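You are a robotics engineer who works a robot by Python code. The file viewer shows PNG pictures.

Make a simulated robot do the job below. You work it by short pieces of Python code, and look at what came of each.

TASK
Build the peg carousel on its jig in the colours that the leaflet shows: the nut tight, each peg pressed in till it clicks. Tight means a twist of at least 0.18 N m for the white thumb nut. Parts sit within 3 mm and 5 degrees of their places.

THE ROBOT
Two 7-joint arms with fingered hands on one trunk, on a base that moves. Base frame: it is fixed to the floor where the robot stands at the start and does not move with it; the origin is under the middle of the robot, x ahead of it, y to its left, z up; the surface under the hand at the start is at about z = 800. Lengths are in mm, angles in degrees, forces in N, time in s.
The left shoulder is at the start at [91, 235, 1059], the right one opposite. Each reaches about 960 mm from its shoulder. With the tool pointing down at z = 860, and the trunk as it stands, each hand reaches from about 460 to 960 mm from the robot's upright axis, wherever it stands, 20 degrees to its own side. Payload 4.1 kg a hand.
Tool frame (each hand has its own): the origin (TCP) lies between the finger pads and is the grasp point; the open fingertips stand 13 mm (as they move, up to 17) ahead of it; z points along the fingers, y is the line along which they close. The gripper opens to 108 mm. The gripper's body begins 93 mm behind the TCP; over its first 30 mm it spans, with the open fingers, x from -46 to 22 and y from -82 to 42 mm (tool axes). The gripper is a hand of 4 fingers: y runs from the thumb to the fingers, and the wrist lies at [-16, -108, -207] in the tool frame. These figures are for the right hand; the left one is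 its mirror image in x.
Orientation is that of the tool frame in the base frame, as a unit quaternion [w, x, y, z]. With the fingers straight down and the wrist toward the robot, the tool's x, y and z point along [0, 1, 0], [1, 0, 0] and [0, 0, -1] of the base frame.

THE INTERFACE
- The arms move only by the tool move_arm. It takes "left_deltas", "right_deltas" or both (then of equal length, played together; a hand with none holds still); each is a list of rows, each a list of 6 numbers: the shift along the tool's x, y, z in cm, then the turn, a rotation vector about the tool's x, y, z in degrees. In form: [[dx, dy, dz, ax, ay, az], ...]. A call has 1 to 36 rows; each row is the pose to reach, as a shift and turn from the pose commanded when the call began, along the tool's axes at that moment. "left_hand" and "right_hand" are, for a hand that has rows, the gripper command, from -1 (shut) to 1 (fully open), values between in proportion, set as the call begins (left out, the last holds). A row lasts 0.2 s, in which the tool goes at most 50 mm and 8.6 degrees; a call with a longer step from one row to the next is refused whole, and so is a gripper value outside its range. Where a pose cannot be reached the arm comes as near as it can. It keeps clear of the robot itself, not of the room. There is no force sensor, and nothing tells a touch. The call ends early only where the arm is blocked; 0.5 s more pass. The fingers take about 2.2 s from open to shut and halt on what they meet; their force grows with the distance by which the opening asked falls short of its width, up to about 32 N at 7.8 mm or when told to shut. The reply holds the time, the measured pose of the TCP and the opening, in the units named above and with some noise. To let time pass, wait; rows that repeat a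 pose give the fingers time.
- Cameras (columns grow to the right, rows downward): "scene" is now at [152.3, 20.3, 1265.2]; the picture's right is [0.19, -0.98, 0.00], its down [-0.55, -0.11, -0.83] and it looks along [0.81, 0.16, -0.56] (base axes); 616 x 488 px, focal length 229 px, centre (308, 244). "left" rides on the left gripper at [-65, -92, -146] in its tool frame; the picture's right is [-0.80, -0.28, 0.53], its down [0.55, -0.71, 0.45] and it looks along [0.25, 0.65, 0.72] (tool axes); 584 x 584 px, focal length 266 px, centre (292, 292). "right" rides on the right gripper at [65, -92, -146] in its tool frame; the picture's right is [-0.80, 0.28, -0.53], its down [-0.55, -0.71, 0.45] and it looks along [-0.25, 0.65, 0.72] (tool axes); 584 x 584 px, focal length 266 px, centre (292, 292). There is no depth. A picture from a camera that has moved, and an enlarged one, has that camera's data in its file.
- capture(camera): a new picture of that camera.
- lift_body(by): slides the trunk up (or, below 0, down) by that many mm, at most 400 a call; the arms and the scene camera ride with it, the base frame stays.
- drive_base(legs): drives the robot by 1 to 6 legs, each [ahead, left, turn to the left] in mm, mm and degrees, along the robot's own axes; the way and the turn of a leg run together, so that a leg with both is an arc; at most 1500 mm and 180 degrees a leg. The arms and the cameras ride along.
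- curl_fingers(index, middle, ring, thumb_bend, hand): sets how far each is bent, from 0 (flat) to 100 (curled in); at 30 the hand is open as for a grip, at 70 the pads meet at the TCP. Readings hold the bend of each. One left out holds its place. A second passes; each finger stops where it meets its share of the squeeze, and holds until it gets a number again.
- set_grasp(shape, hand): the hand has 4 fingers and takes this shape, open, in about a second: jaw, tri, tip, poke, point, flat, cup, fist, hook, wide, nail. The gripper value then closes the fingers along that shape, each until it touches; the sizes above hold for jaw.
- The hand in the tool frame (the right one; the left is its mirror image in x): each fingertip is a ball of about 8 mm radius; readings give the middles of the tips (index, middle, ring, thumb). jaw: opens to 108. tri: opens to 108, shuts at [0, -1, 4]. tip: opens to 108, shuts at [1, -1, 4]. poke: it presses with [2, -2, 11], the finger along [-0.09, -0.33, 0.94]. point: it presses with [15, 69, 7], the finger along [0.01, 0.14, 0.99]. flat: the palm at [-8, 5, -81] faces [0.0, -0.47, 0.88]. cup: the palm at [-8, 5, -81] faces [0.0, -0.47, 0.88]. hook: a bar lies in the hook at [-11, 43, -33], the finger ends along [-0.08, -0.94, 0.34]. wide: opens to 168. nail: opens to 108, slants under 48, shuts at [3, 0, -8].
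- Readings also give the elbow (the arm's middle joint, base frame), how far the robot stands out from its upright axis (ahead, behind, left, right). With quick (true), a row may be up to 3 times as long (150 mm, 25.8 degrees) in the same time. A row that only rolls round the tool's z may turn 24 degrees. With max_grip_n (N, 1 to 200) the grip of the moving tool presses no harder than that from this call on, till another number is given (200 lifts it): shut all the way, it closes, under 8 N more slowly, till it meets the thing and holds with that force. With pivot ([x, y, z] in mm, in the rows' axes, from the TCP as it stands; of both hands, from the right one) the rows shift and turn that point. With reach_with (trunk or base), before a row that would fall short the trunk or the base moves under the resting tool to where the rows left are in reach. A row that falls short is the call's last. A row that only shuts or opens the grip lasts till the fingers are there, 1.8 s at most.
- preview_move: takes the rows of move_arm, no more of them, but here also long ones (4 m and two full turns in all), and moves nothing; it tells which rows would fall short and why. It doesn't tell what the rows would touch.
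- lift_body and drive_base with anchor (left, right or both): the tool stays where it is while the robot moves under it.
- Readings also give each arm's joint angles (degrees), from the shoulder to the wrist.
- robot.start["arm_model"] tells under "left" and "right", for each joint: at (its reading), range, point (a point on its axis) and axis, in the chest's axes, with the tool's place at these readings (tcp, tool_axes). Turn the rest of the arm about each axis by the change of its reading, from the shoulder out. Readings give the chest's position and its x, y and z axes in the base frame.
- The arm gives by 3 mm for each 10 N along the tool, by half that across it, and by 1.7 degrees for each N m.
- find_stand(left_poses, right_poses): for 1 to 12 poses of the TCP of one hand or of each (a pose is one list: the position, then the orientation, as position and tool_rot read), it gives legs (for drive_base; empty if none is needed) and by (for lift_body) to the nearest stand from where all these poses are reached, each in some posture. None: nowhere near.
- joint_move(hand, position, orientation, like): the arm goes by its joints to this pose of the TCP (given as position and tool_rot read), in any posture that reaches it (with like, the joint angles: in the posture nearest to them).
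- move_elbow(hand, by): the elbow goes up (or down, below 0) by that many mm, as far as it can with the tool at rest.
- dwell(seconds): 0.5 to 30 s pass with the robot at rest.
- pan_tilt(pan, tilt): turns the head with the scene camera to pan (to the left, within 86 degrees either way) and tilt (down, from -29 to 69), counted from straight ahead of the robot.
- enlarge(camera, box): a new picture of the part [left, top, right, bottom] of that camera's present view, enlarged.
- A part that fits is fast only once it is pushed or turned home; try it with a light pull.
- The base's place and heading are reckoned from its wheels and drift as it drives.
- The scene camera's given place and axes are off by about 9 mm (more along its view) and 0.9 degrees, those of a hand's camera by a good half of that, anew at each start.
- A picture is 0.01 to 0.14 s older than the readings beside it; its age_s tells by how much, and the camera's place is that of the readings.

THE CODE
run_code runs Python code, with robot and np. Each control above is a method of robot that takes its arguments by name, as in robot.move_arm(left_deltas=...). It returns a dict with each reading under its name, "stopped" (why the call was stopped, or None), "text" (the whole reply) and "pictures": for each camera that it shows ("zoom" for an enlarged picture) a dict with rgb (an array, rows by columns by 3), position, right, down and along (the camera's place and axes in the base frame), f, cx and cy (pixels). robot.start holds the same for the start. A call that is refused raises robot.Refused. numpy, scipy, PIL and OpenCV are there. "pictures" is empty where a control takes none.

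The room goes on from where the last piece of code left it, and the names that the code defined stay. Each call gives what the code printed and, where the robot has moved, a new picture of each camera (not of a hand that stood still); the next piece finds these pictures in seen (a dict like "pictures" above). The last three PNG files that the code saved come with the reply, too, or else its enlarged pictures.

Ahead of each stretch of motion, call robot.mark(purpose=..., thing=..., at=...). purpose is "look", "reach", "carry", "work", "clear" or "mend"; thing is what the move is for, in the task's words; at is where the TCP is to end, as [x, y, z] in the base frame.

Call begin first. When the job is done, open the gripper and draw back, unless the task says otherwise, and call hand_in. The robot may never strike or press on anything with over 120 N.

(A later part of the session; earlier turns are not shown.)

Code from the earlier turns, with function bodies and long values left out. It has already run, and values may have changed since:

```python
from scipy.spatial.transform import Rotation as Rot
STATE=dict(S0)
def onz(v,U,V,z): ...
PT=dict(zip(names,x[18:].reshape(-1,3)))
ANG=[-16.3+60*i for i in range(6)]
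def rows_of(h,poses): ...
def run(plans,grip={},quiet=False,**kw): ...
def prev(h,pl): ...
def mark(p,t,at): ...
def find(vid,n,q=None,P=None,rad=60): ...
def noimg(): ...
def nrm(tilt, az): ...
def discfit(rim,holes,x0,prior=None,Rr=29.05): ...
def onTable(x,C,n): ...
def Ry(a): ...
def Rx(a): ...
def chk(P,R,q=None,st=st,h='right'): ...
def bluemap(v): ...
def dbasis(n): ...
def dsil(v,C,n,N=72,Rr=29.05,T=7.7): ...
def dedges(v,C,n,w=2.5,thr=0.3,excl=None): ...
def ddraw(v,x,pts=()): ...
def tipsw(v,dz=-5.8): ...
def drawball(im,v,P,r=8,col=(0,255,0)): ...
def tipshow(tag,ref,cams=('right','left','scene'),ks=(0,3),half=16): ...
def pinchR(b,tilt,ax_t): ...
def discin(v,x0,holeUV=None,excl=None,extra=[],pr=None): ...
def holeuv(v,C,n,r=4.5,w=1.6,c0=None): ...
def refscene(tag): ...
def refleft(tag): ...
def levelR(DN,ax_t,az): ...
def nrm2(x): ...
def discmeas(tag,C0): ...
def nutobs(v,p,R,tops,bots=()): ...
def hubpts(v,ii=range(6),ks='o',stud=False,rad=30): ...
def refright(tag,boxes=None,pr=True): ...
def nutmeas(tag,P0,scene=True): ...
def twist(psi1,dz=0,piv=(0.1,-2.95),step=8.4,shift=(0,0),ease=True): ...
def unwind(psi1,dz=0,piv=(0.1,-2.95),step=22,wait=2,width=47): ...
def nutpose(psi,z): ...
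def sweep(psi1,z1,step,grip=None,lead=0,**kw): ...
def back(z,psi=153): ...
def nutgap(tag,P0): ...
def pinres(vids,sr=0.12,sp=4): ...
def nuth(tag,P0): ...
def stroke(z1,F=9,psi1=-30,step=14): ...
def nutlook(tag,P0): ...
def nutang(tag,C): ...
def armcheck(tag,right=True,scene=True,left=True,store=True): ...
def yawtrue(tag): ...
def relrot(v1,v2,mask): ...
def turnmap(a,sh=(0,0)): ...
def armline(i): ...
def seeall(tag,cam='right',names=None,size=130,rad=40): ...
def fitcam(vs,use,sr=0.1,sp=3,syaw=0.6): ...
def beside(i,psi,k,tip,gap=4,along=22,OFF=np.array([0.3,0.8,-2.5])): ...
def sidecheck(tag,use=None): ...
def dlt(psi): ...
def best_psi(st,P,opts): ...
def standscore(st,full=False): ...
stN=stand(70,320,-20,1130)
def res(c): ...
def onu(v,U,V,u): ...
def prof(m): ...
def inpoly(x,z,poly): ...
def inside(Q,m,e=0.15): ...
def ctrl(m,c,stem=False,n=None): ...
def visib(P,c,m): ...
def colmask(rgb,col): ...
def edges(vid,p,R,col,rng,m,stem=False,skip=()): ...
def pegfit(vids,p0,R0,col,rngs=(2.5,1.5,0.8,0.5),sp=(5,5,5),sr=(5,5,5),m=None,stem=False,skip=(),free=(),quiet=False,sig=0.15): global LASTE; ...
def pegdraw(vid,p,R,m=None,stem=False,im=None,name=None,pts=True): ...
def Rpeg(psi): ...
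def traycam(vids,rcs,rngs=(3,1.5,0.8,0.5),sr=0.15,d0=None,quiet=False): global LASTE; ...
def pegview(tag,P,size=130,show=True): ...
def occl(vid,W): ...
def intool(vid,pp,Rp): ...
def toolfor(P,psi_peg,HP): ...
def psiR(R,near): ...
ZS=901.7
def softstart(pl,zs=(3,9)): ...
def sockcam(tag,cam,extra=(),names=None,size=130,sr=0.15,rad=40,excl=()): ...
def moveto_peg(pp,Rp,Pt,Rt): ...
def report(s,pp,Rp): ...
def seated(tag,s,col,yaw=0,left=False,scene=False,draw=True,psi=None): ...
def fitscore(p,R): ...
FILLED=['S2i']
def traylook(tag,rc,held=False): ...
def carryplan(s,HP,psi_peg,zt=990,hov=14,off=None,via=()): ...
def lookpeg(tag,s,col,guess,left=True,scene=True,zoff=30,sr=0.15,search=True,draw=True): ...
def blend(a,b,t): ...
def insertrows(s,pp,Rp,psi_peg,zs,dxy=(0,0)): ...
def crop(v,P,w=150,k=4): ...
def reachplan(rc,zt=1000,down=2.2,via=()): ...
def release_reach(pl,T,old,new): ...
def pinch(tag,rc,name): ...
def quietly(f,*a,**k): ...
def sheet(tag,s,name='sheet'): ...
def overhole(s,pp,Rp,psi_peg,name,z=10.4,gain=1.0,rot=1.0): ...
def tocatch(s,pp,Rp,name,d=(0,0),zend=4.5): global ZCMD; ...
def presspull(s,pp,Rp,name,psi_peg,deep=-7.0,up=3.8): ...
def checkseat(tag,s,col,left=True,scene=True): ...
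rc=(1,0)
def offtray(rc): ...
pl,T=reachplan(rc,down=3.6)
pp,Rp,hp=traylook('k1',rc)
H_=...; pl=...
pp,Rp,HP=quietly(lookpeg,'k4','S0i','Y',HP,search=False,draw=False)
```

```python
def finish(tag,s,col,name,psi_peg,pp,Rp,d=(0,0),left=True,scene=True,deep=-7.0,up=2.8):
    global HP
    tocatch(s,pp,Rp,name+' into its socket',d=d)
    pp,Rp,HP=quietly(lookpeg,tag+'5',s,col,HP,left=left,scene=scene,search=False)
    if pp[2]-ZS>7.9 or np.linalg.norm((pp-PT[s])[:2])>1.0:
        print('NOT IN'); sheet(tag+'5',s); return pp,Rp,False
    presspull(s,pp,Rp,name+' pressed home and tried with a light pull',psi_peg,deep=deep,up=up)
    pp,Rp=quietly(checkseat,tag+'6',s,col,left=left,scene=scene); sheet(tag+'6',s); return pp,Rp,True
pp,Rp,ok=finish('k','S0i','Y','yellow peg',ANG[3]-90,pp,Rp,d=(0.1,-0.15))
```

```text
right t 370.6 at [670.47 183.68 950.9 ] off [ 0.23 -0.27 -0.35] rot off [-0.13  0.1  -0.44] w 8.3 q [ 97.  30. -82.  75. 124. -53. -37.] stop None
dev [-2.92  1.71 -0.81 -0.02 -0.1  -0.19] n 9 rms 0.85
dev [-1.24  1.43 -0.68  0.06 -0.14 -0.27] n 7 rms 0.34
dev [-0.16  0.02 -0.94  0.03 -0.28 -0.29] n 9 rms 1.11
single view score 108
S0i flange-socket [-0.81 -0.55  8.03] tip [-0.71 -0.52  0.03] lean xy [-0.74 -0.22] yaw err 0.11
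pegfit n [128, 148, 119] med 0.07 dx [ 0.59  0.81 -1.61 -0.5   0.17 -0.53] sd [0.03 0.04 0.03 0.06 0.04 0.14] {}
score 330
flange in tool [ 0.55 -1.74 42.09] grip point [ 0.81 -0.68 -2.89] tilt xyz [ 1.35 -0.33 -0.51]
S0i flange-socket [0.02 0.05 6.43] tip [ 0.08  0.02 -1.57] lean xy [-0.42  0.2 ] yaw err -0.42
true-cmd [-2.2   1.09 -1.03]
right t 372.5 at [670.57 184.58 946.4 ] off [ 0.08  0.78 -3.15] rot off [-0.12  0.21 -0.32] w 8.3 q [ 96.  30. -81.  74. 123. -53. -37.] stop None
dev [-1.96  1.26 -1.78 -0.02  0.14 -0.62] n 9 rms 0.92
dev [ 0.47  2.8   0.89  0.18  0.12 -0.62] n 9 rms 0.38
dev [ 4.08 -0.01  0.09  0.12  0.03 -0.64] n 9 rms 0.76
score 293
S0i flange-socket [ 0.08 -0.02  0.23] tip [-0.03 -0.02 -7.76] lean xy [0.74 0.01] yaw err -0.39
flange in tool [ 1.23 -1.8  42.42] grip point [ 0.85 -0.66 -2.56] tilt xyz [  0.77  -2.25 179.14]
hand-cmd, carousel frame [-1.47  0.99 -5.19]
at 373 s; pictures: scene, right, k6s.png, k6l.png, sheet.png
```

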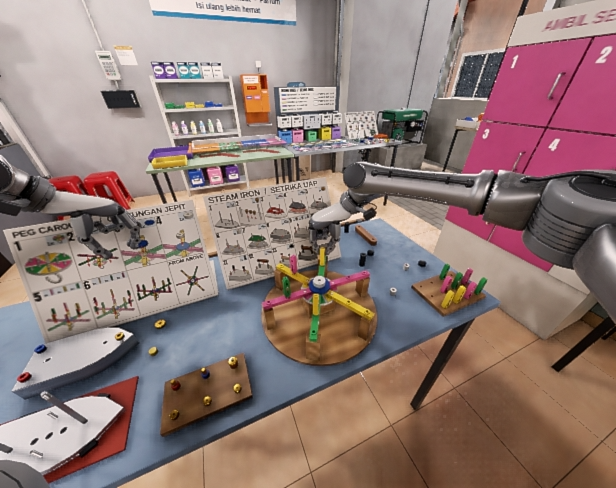

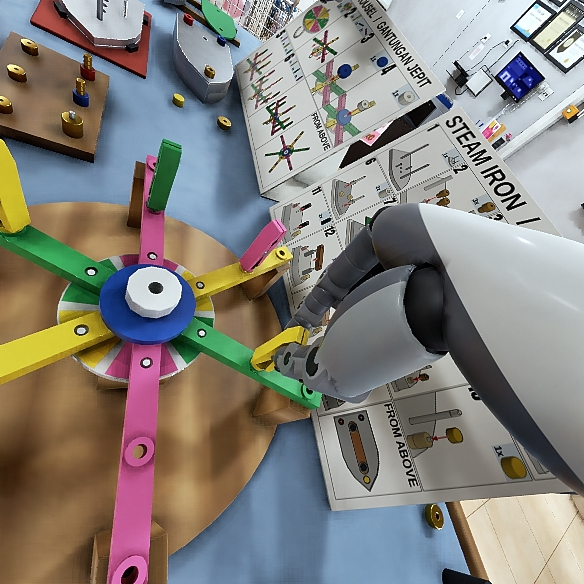

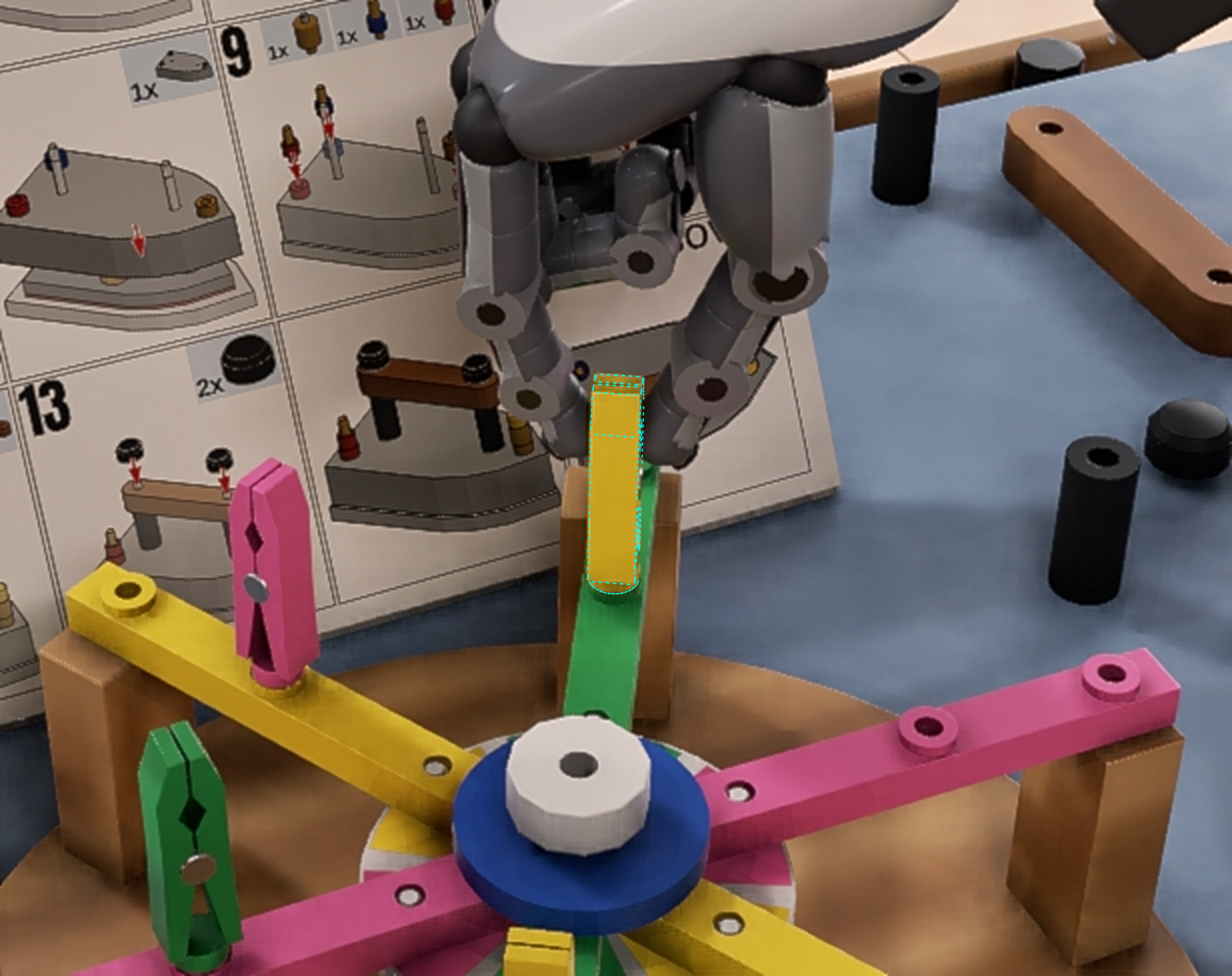

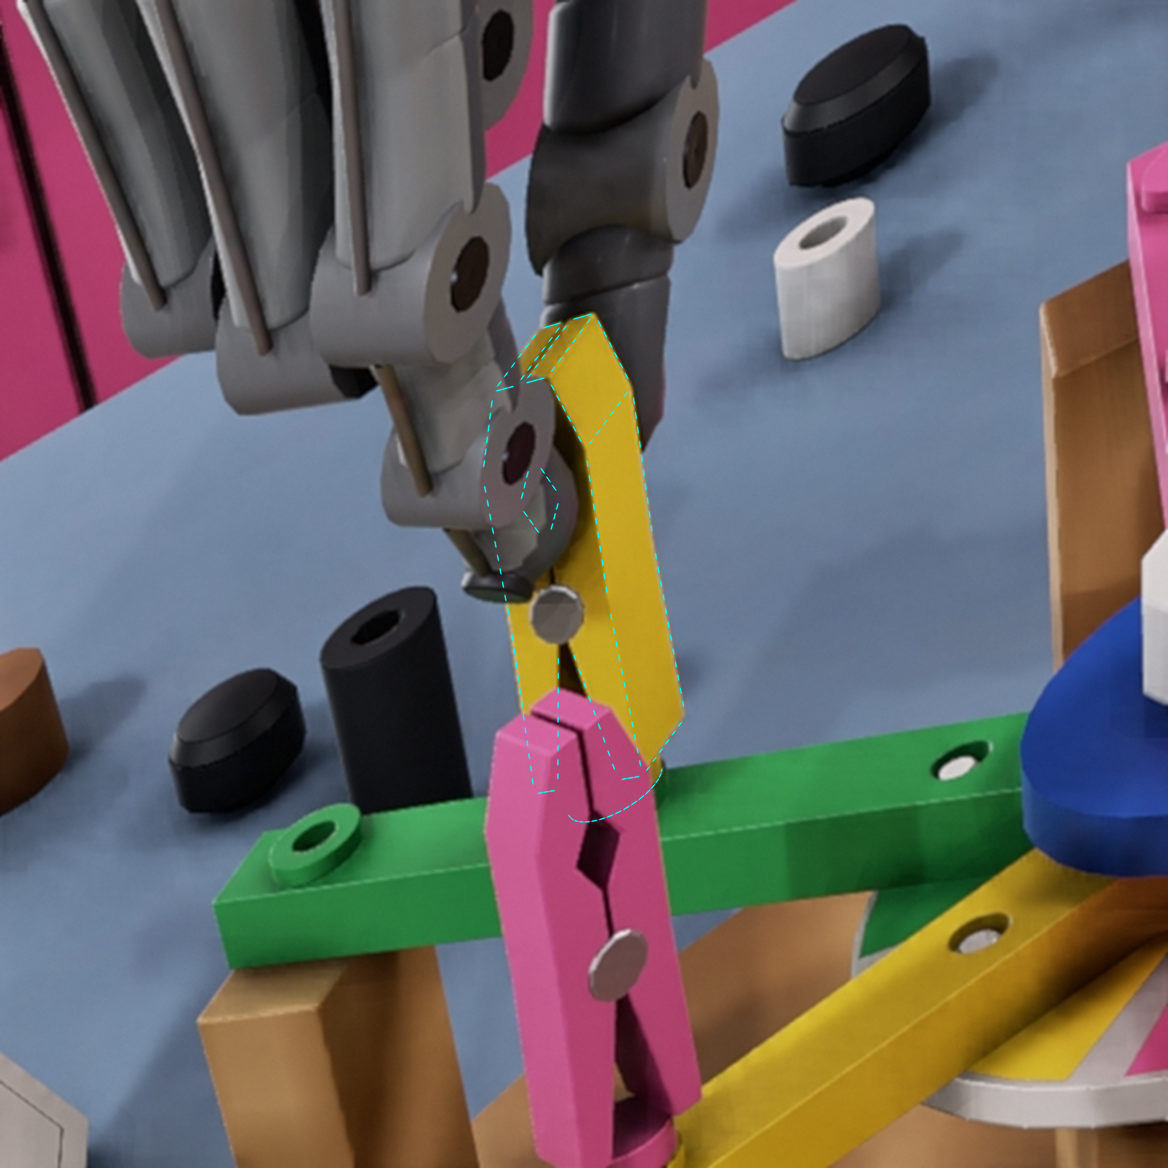

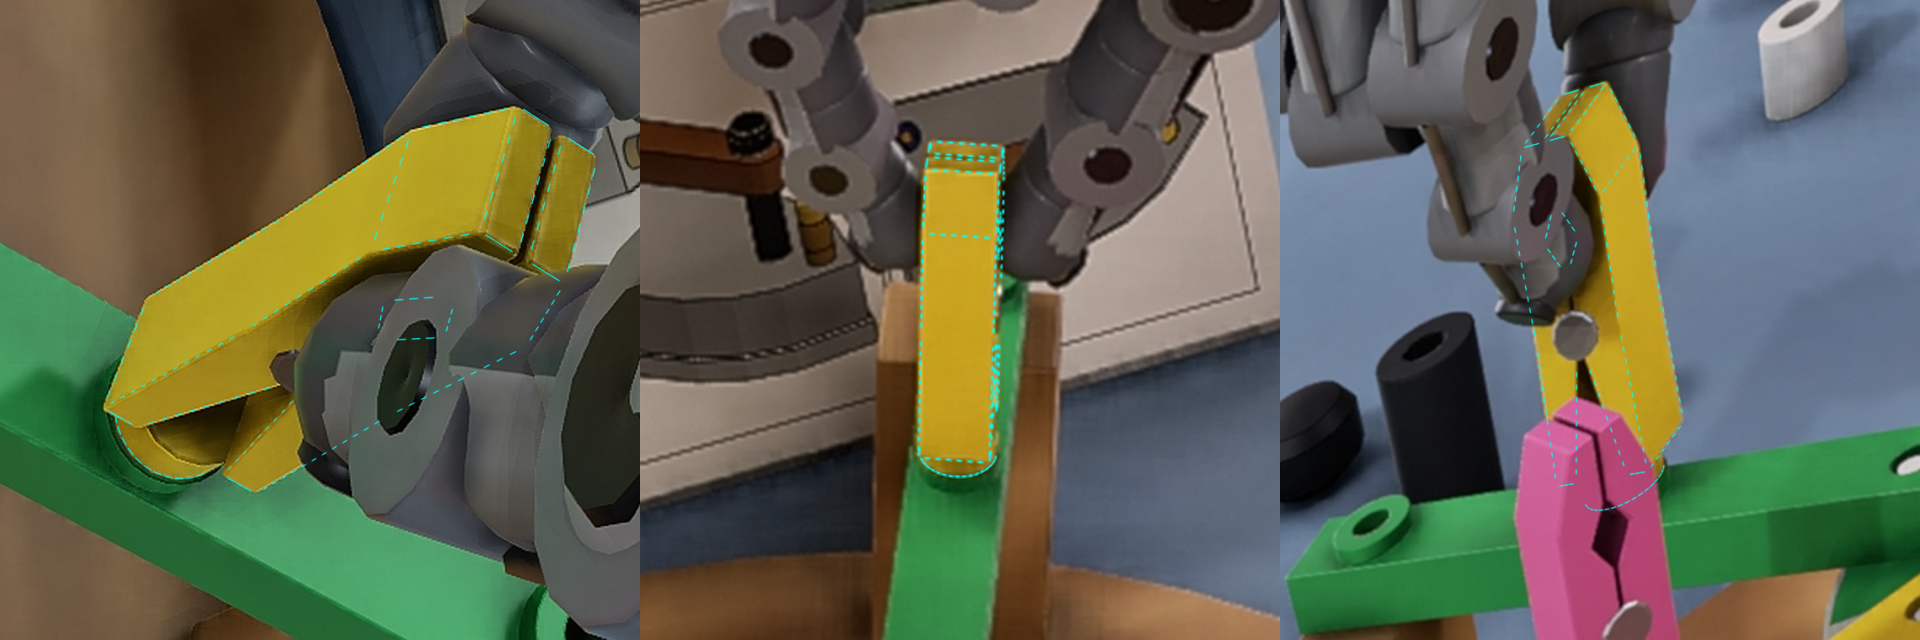

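```python
FILLED.append('S0i'); rc=(1,1)
PT['S0o']=PT['S0o']+[-0.3,-0.55,0]
def offtray(rc): return np.array([-1.7,1.0-0.55*rc[1],-2.3])
def nextpick(tag,rc,old,new,down,zt=1000,via=()):
    global HP
    pl,T=reachplan(rc,down=down,zt=zt,via=via); t=robot.preview_move(right_deltas=rows_of('right',pl[0][:36]))['text']; print(len(pl[0]),t.split('\n')[0])
    if 'every row' not in t: print(t); return False
    release_reach(pl,T,old,new)
    pp,Rp,hp=traylook(tag+'1',rc)
    if abs(hp[0][0])<2.2 and abs(hp[0][1]+1.5)<2.2 and abs(hp[0][2]-44.3)<2.2:
        HP=pinch(tag+'2',rc,new); print(HP[0]); return True
    return False
HPN=(np.array([0.6,-3.0,44.4]),Rot.from_rotvec(np.radians([2.4,0.3,-2.2])).as_matrix()@np.diag([-1,1,-1.]))
ok=nextpick('m',rc,'yellow peg','pink peg for the inner socket of the near yellow arm',1.6)
if ok:
    for ps in(-47.46,132.54):
        pl,H_=carryplan('S4i',HP,ps,zt=985,hov=12.5,off=(0,1.5,-2.8)); prev('right',pl)
        chk(H_,pl[0][-1][1],q=np.array(STATE['right_joint angles']),st=stN)
```

```text
22 every row is in reach
right t 377.2 at [ 575.87 -173.51  866.7 ] off [-0.43  1.36  0.  ] rot off [0.07 0.09 0.14] w 23.5 q [  98.   66. -118.  101.   86.  -19.   26.] stop None
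[[1.2, 19.1, 4.6], [-9.4, -4.1, -50.6], [-26.8, -8.1, -60.1], [-1.6, -18.8, 2.6]]
traycam dev [-0.69 -0.42 -1.3  -0.05 -0.01 -0.19] n [138, 165, 151, 167, 33, 101] med 0.12
true-cmd [-1.23  0.47 -1.25]
score 124 peg moved [ 0.22 -0.11  0.02]
flange in tool [ 0.2  -2.01 45.23] grip point [ 0.22 -2.03  0.23] tilt xyz [-0.02 -0.03 -0.09]
right t 378.7 at [ 575.87 -173.61  866.8 ] off [-0.43  1.26  0.1 ] rot off [0.07 0.09 0.14] w 7.6 q [  98.   66. -118.  101.   86.  -19.   26.] stop None
[[0.8, 10.0, 3.9], [-9.4, -3.7, -56.4], [-26.6, -7.0, -65.2], [-0.1, -12.3, 2.8]] [68.0, 96.0, 98.0, 67.0]
traycam dev [-0.73 -0.49 -1.55 -0.02 -0.08 -0.22] n [161, 20, 156, 168, 25, 159] med 0.10
true-cmd [-1.13  0.31 -1.29]
score 106 peg moved [-0.64  0.16  1.58]
flange in tool [ 0.84 -2.9  43.63] grip point [ 1.12 -2.45 -1.37] tilt xyz [ 0.58 -0.35 -1.06]
[ 1.05 -3.   45.31]
18 rows; every row is in reach
right fingertips at the last pose, as now bent (base frame): [[519.0, 144.0, 957.0], [500.0, 150.0, 1016.0], [485.0, 142.0, 1025.0], [504.0, 160.0, 957.0]]
err 0.0 marg 21 [ 111.   32. -100.  123.   74.  -90.  143.] elbow [ 441. -257.  173.]
25 rows; every row is in reach
right fingertips at the last pose, as now bent (base frame): [[504.0, 161.0, 957.0], [523.0, 156.0, 1016.0], [538.0, 164.0, 1025.0], [519.0, 145.0, 957.0]]
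err 0.0 marg 23 [ 84.  32. -62.  85. 127. -92. -77.] elbow [ 464. -310.   17.]
at 379 s; pictures: scene, right, m1a.png, m2a.png
```

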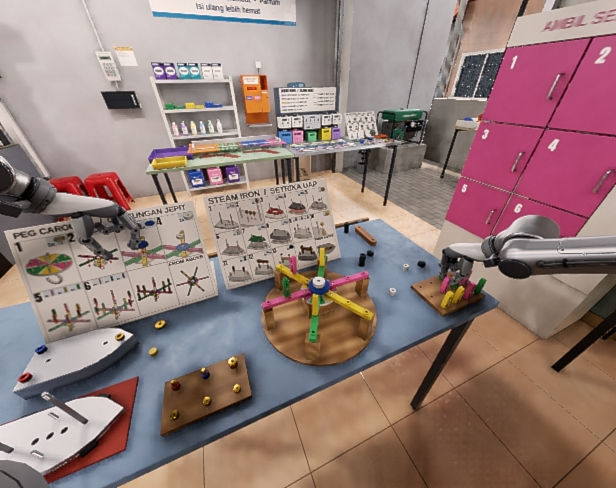

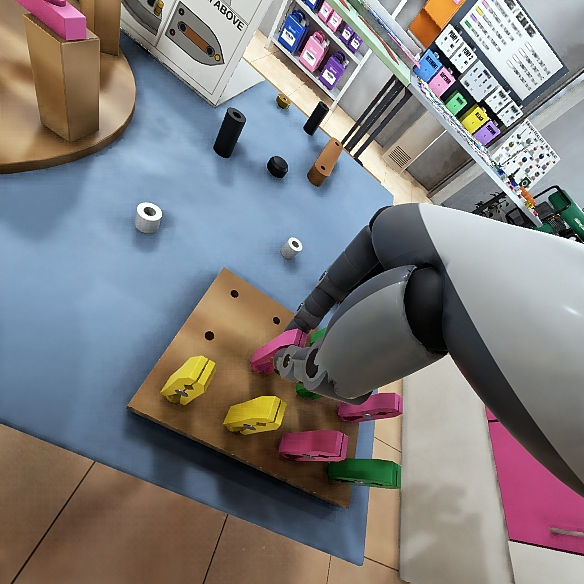

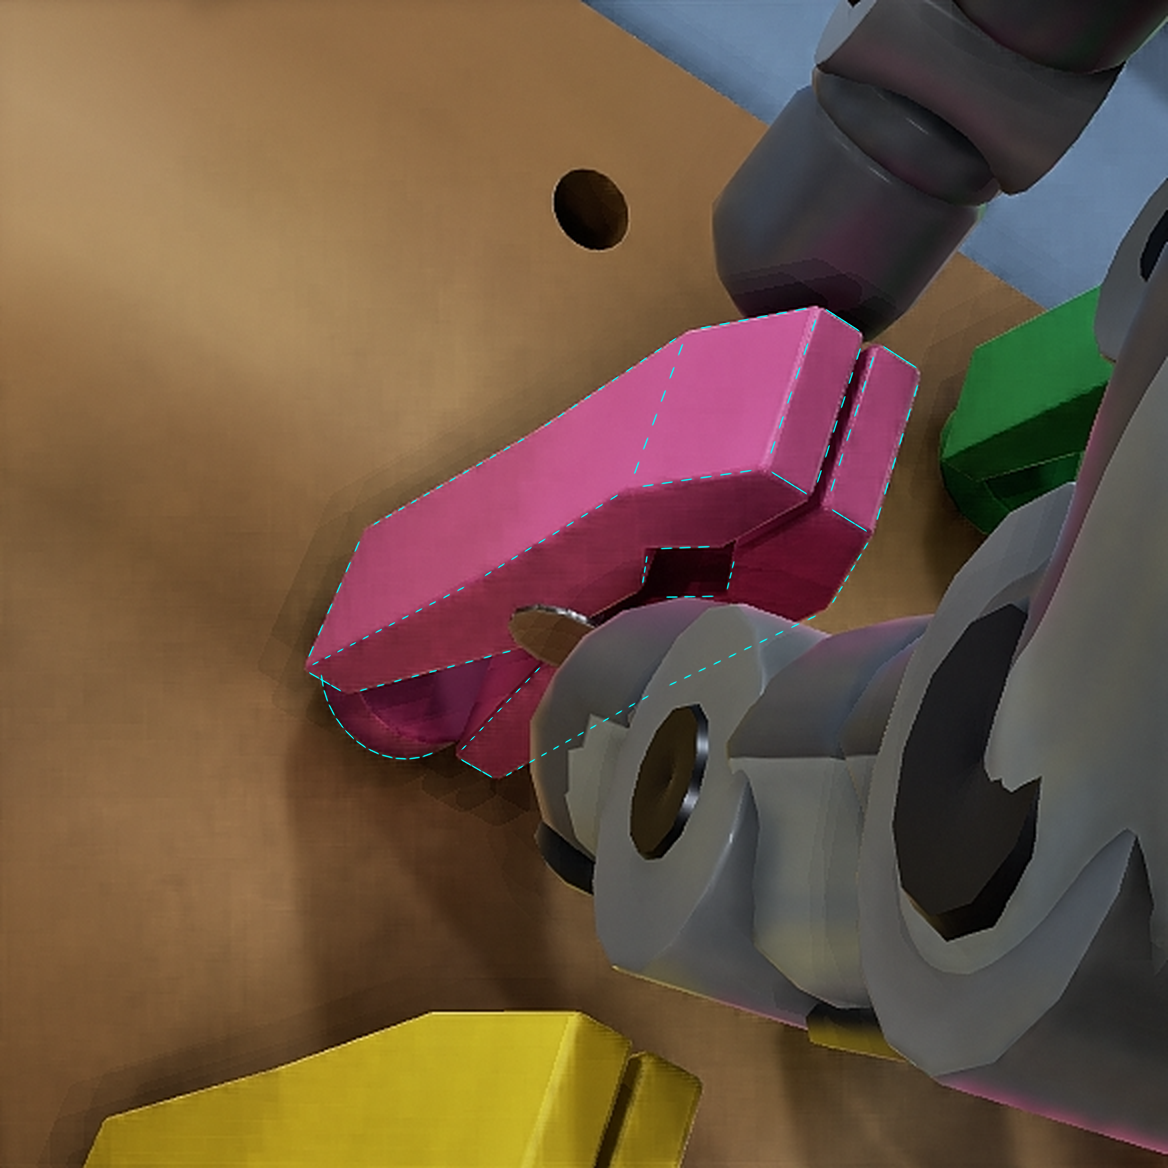

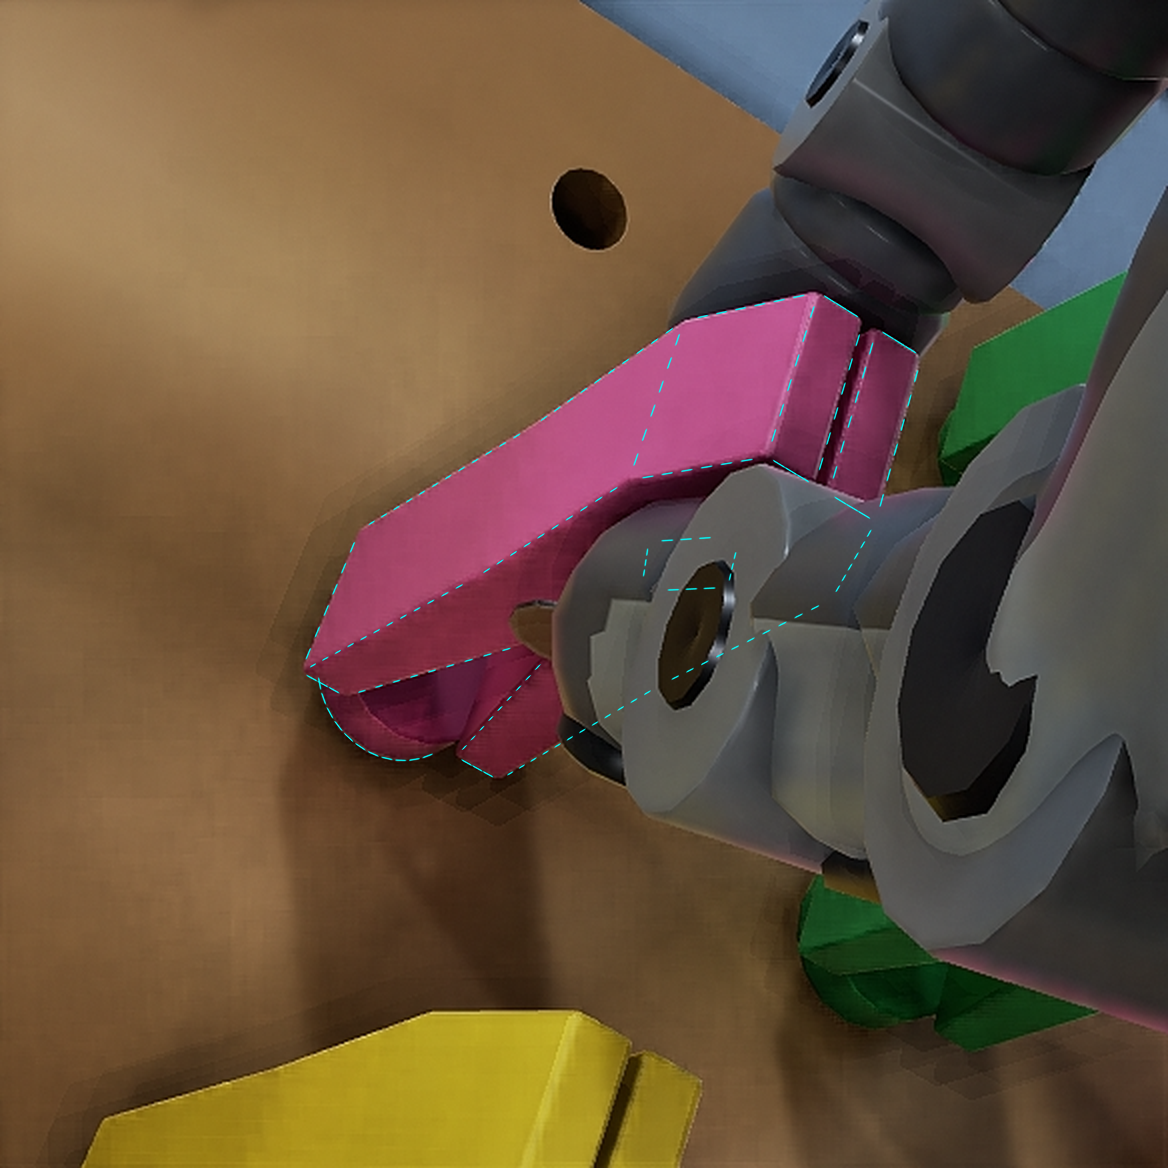

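```python
pl,H_=carryplan('S4i',HP,-47.46,zt=985,hov=12.5,off=(0,1.5,-2.6))
mark('carry','pink peg to the inner socket of a yellow arm',H_)
run({'right':pl})
print(STATE['right_fingertips'])
pp,Rp,HP=quietly(lookpeg,'m3','S4i','P',HP); sheet('m3','S4i')
```

```text
right t 382.8 at [516.39 150.62 960.2 ] off [ 0.73  2.56 -1.97] rot off [-0.04  0.25  0.02] w 6.5 q [ 120.   32. -106.  125.   79.  -82.  145.] stop None
[[2.3, 10.4, 4.5], [-8.7, -2.1, -63.7], [-27.7, -4.8, -71.4], [-0.1, -12.3, 2.8]]
dev [ 0.87 -0.55 -0.5  -0.06  0.16 -0.79] n 10 rms 0.98
dev [-0.54  4.51  0.32 -0.01 -0.03 -0.61] n 4 rms 0.29
dev [ 3.25  0.69 -0.8   0.   -0.09 -0.63] n 8 rms 1.17
single view score 105
S4i flange-socket [-1.33  1.   14.32] tip [-1.42  0.89  6.32] lean xy [0.68 0.8 ] yaw err -1.10
pegfit n [125, 54] med 0.08 dx [ 0.24  0.35 -0.88 -0.33  0.19  0.23] sd [0.06 0.06 0.06 0.07 0.05 0.18] {}
score 137
flange in tool [ 0.9  -3.67 44.55] grip point [ 1.07 -1.81 -0.41] tilt xyz [ 2.37 -0.18 -2.1 ]
S4i flange-socket [-1.28  0.57 13.44] tip [-1.39  0.51  5.45] lean xy [0.76 0.43] yaw err -0.87
true-cmd [-0.41  1.7  -2.38]
at 383 s; pictures: scene, right, m3s.png, m3a.png, sheet.png
```

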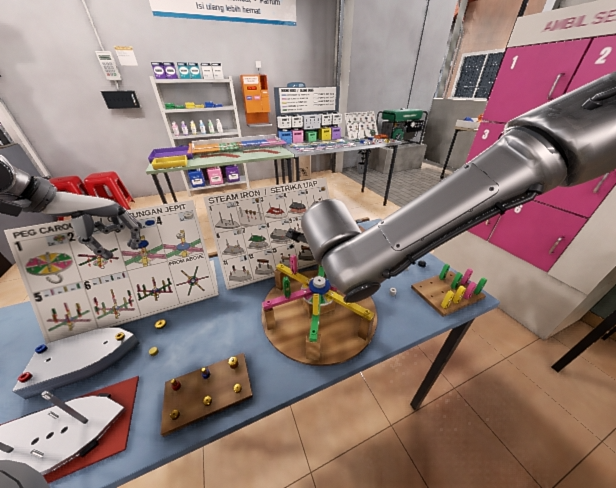

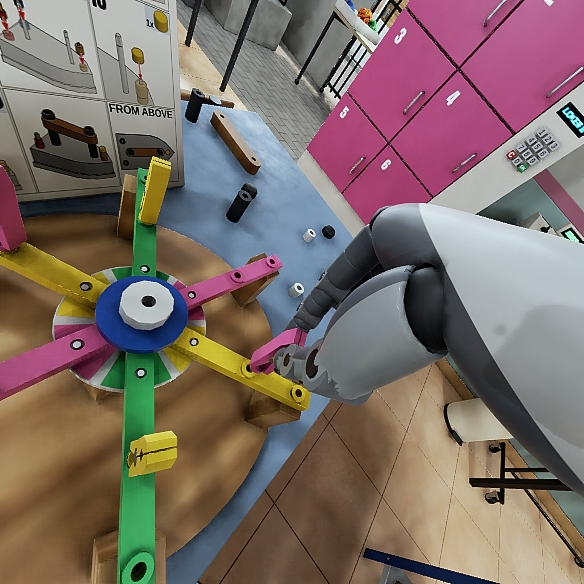

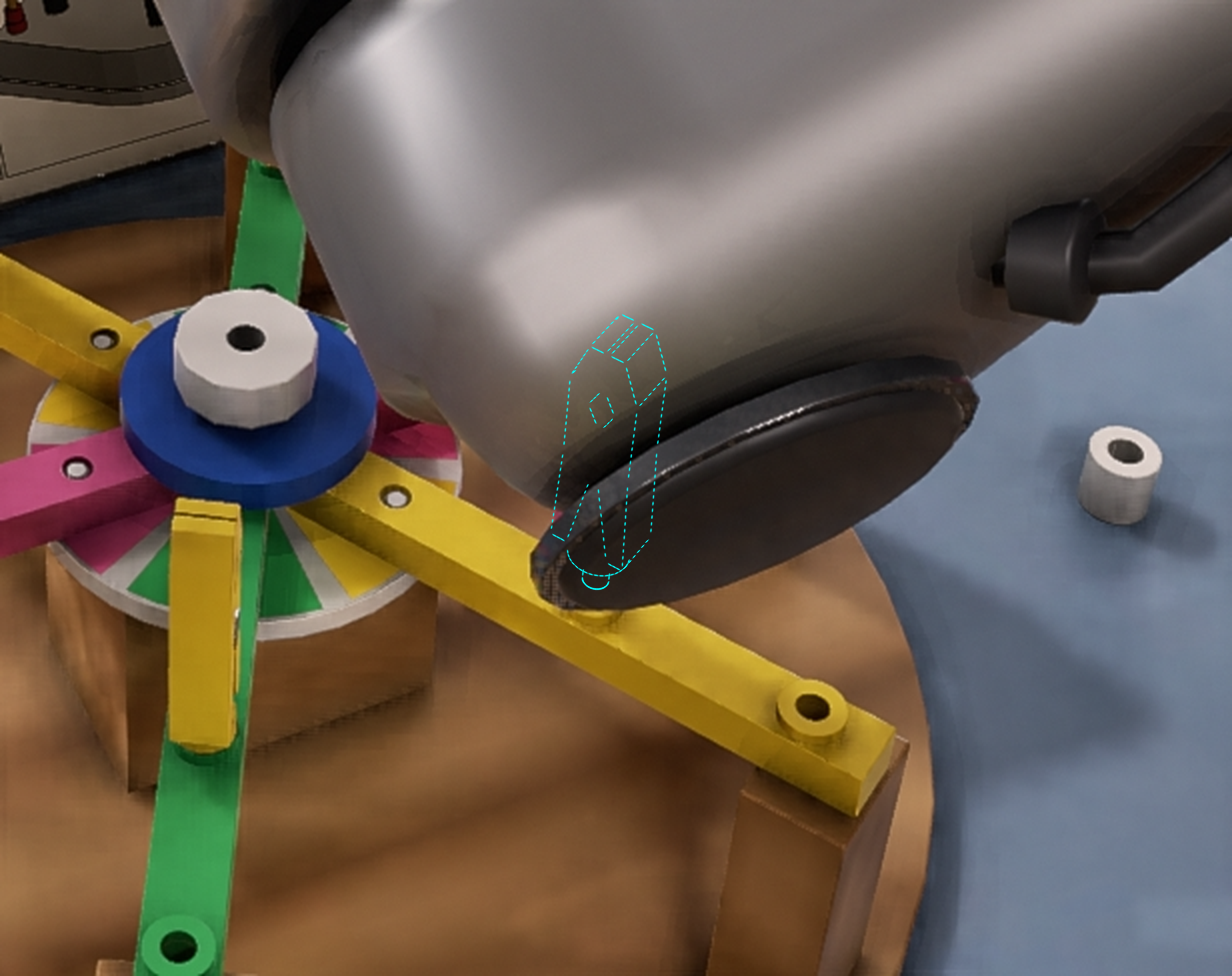

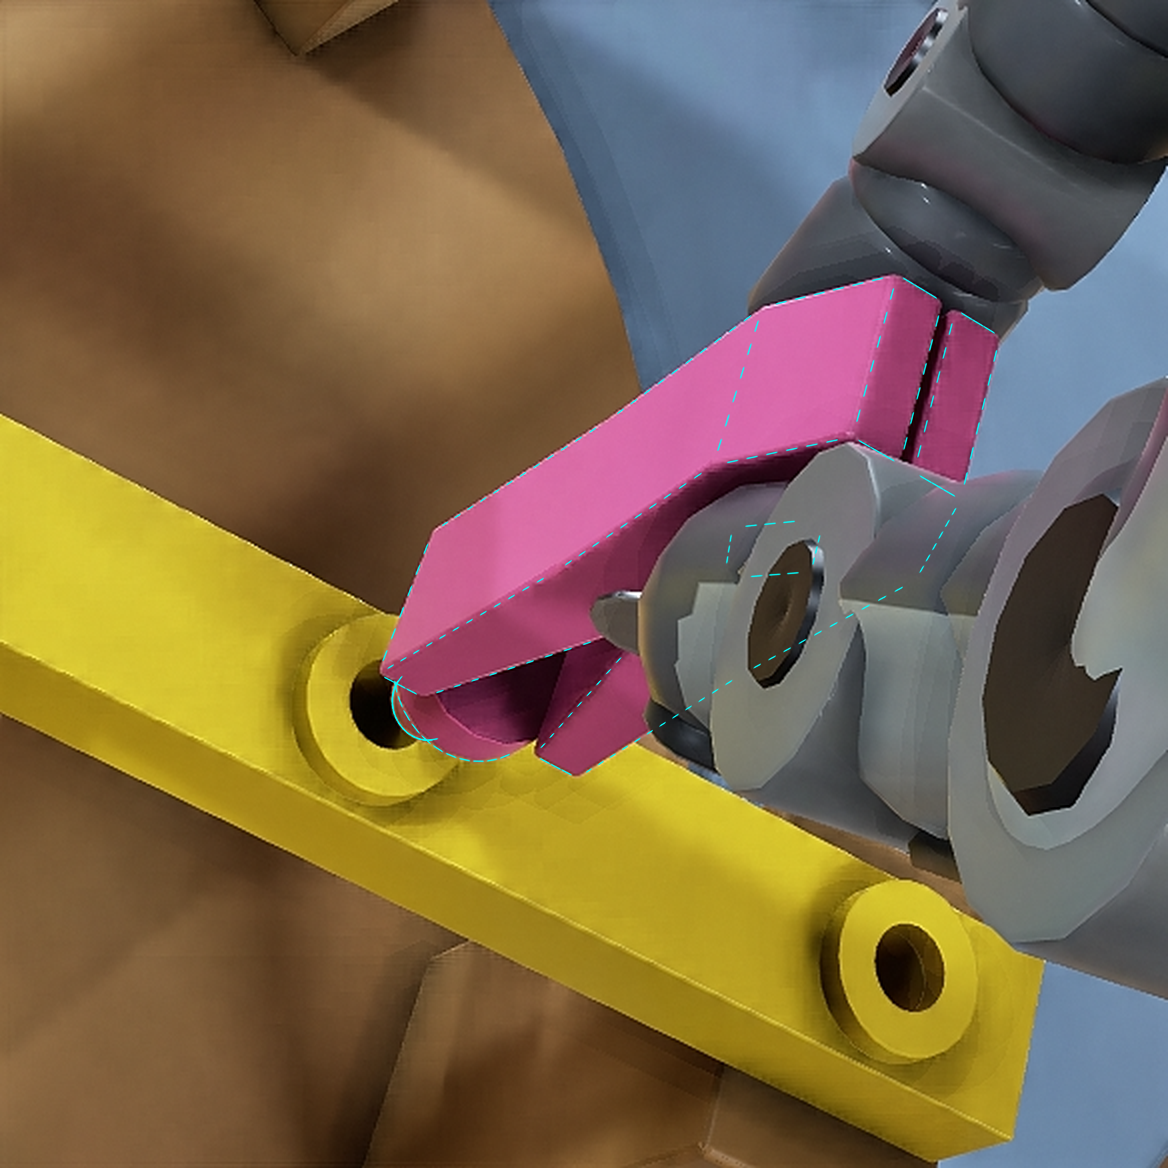

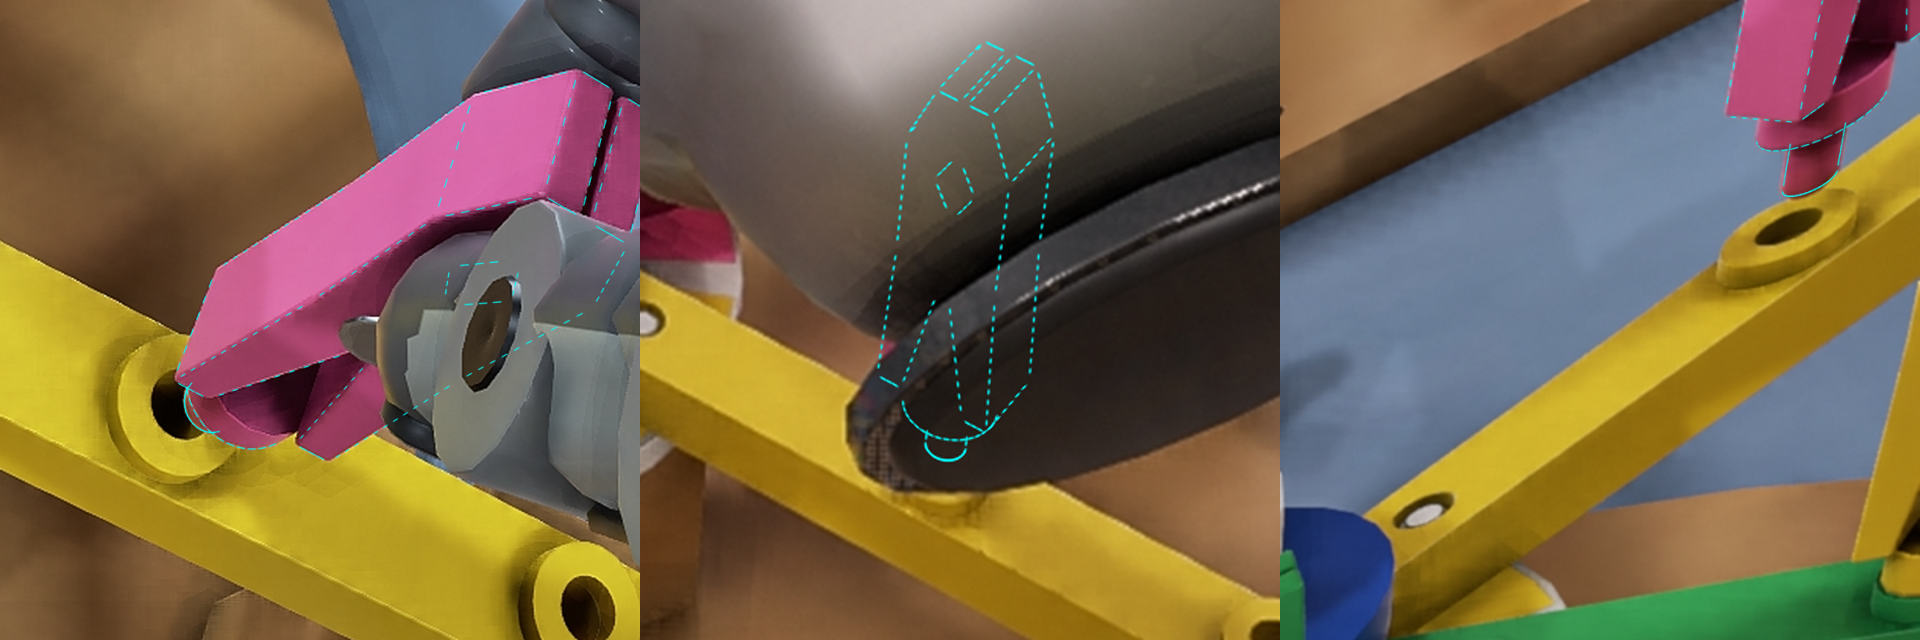

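```python
pp,Rp,ok=finish('m','S4i','P','pink peg',-47.46,pp,Rp,d=(-0.4,0.35),scene=False,up=3.3)
```

```text
right t 384.1 at [517.19 149.82 952.7 ] off [ 0.54  1.93 -0.55] rot off [0.   0.15 0.02] w 6.2 q [ 120.   32. -107.  125.   78.  -82.  145.] stop None
dev [ 1.26 -0.41 -0.72 -0.13  0.27 -0.7 ] n 9 rms 0.52
dev [ 4.24  1.17 -1.04 -0.06  0.05 -0.65] n 8 rms 1.15
single view score 104
S4i flange-socket [0.05 0.64 7.15] tip [ 0.01  0.57 -0.85] lean xy [0.3 0.5] yaw err -0.73
pegfit n [130, 66] med 0.09 dx [ 0.27  0.21 -0.77 -0.41  0.11  0.28] sd [0.06 0.07 0.05 0.06 0.05 0.16] {}
score 155
flange in tool [ 1.4  -4.   44.01] grip point [ 1.24 -2.06 -0.95] tilt xyz [ 2.46  0.25 -2.43]
S4i flange-socket [-0.01  0.3   6.38] tip [-0.08  0.29 -1.62] lean xy [0.49 0.12] yaw err -0.45
true-cmd [-0.3   1.03 -1.05]
right t 386.0 at [516.59 149.92 950.8 ] off [ 0.25  2.25 -1.25] rot off [-0.07 -0.   -0.08] w 6.2 q [ 119.   32. -107.  125.   78.  -82.  146.] stop None
dev [-0.51 -2.2  -3.73  0.35 -0.51 -0.85] n 8 rms 0.36
dev [ 2.   -1.26  0.04  0.41 -0.79 -0.87] n 8 rms 0.86
score 144
S4i flange-socket [-0.13  0.17  0.19] tip [-0.09  0.22 -7.81] lean xy [-0.3  -0.39] yaw err -0.67
flange in tool [ 1.37 -4.14 44.47] grip point [ 1.25 -2.08 -0.48] tilt xyz [  0.33  -4.06 177.49]
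hand-cmd, carousel frame [-0.74  0.72 -5.58]
at 386 s; pictures: scene, right, m6a.png, m6l.png, sheet.png
```

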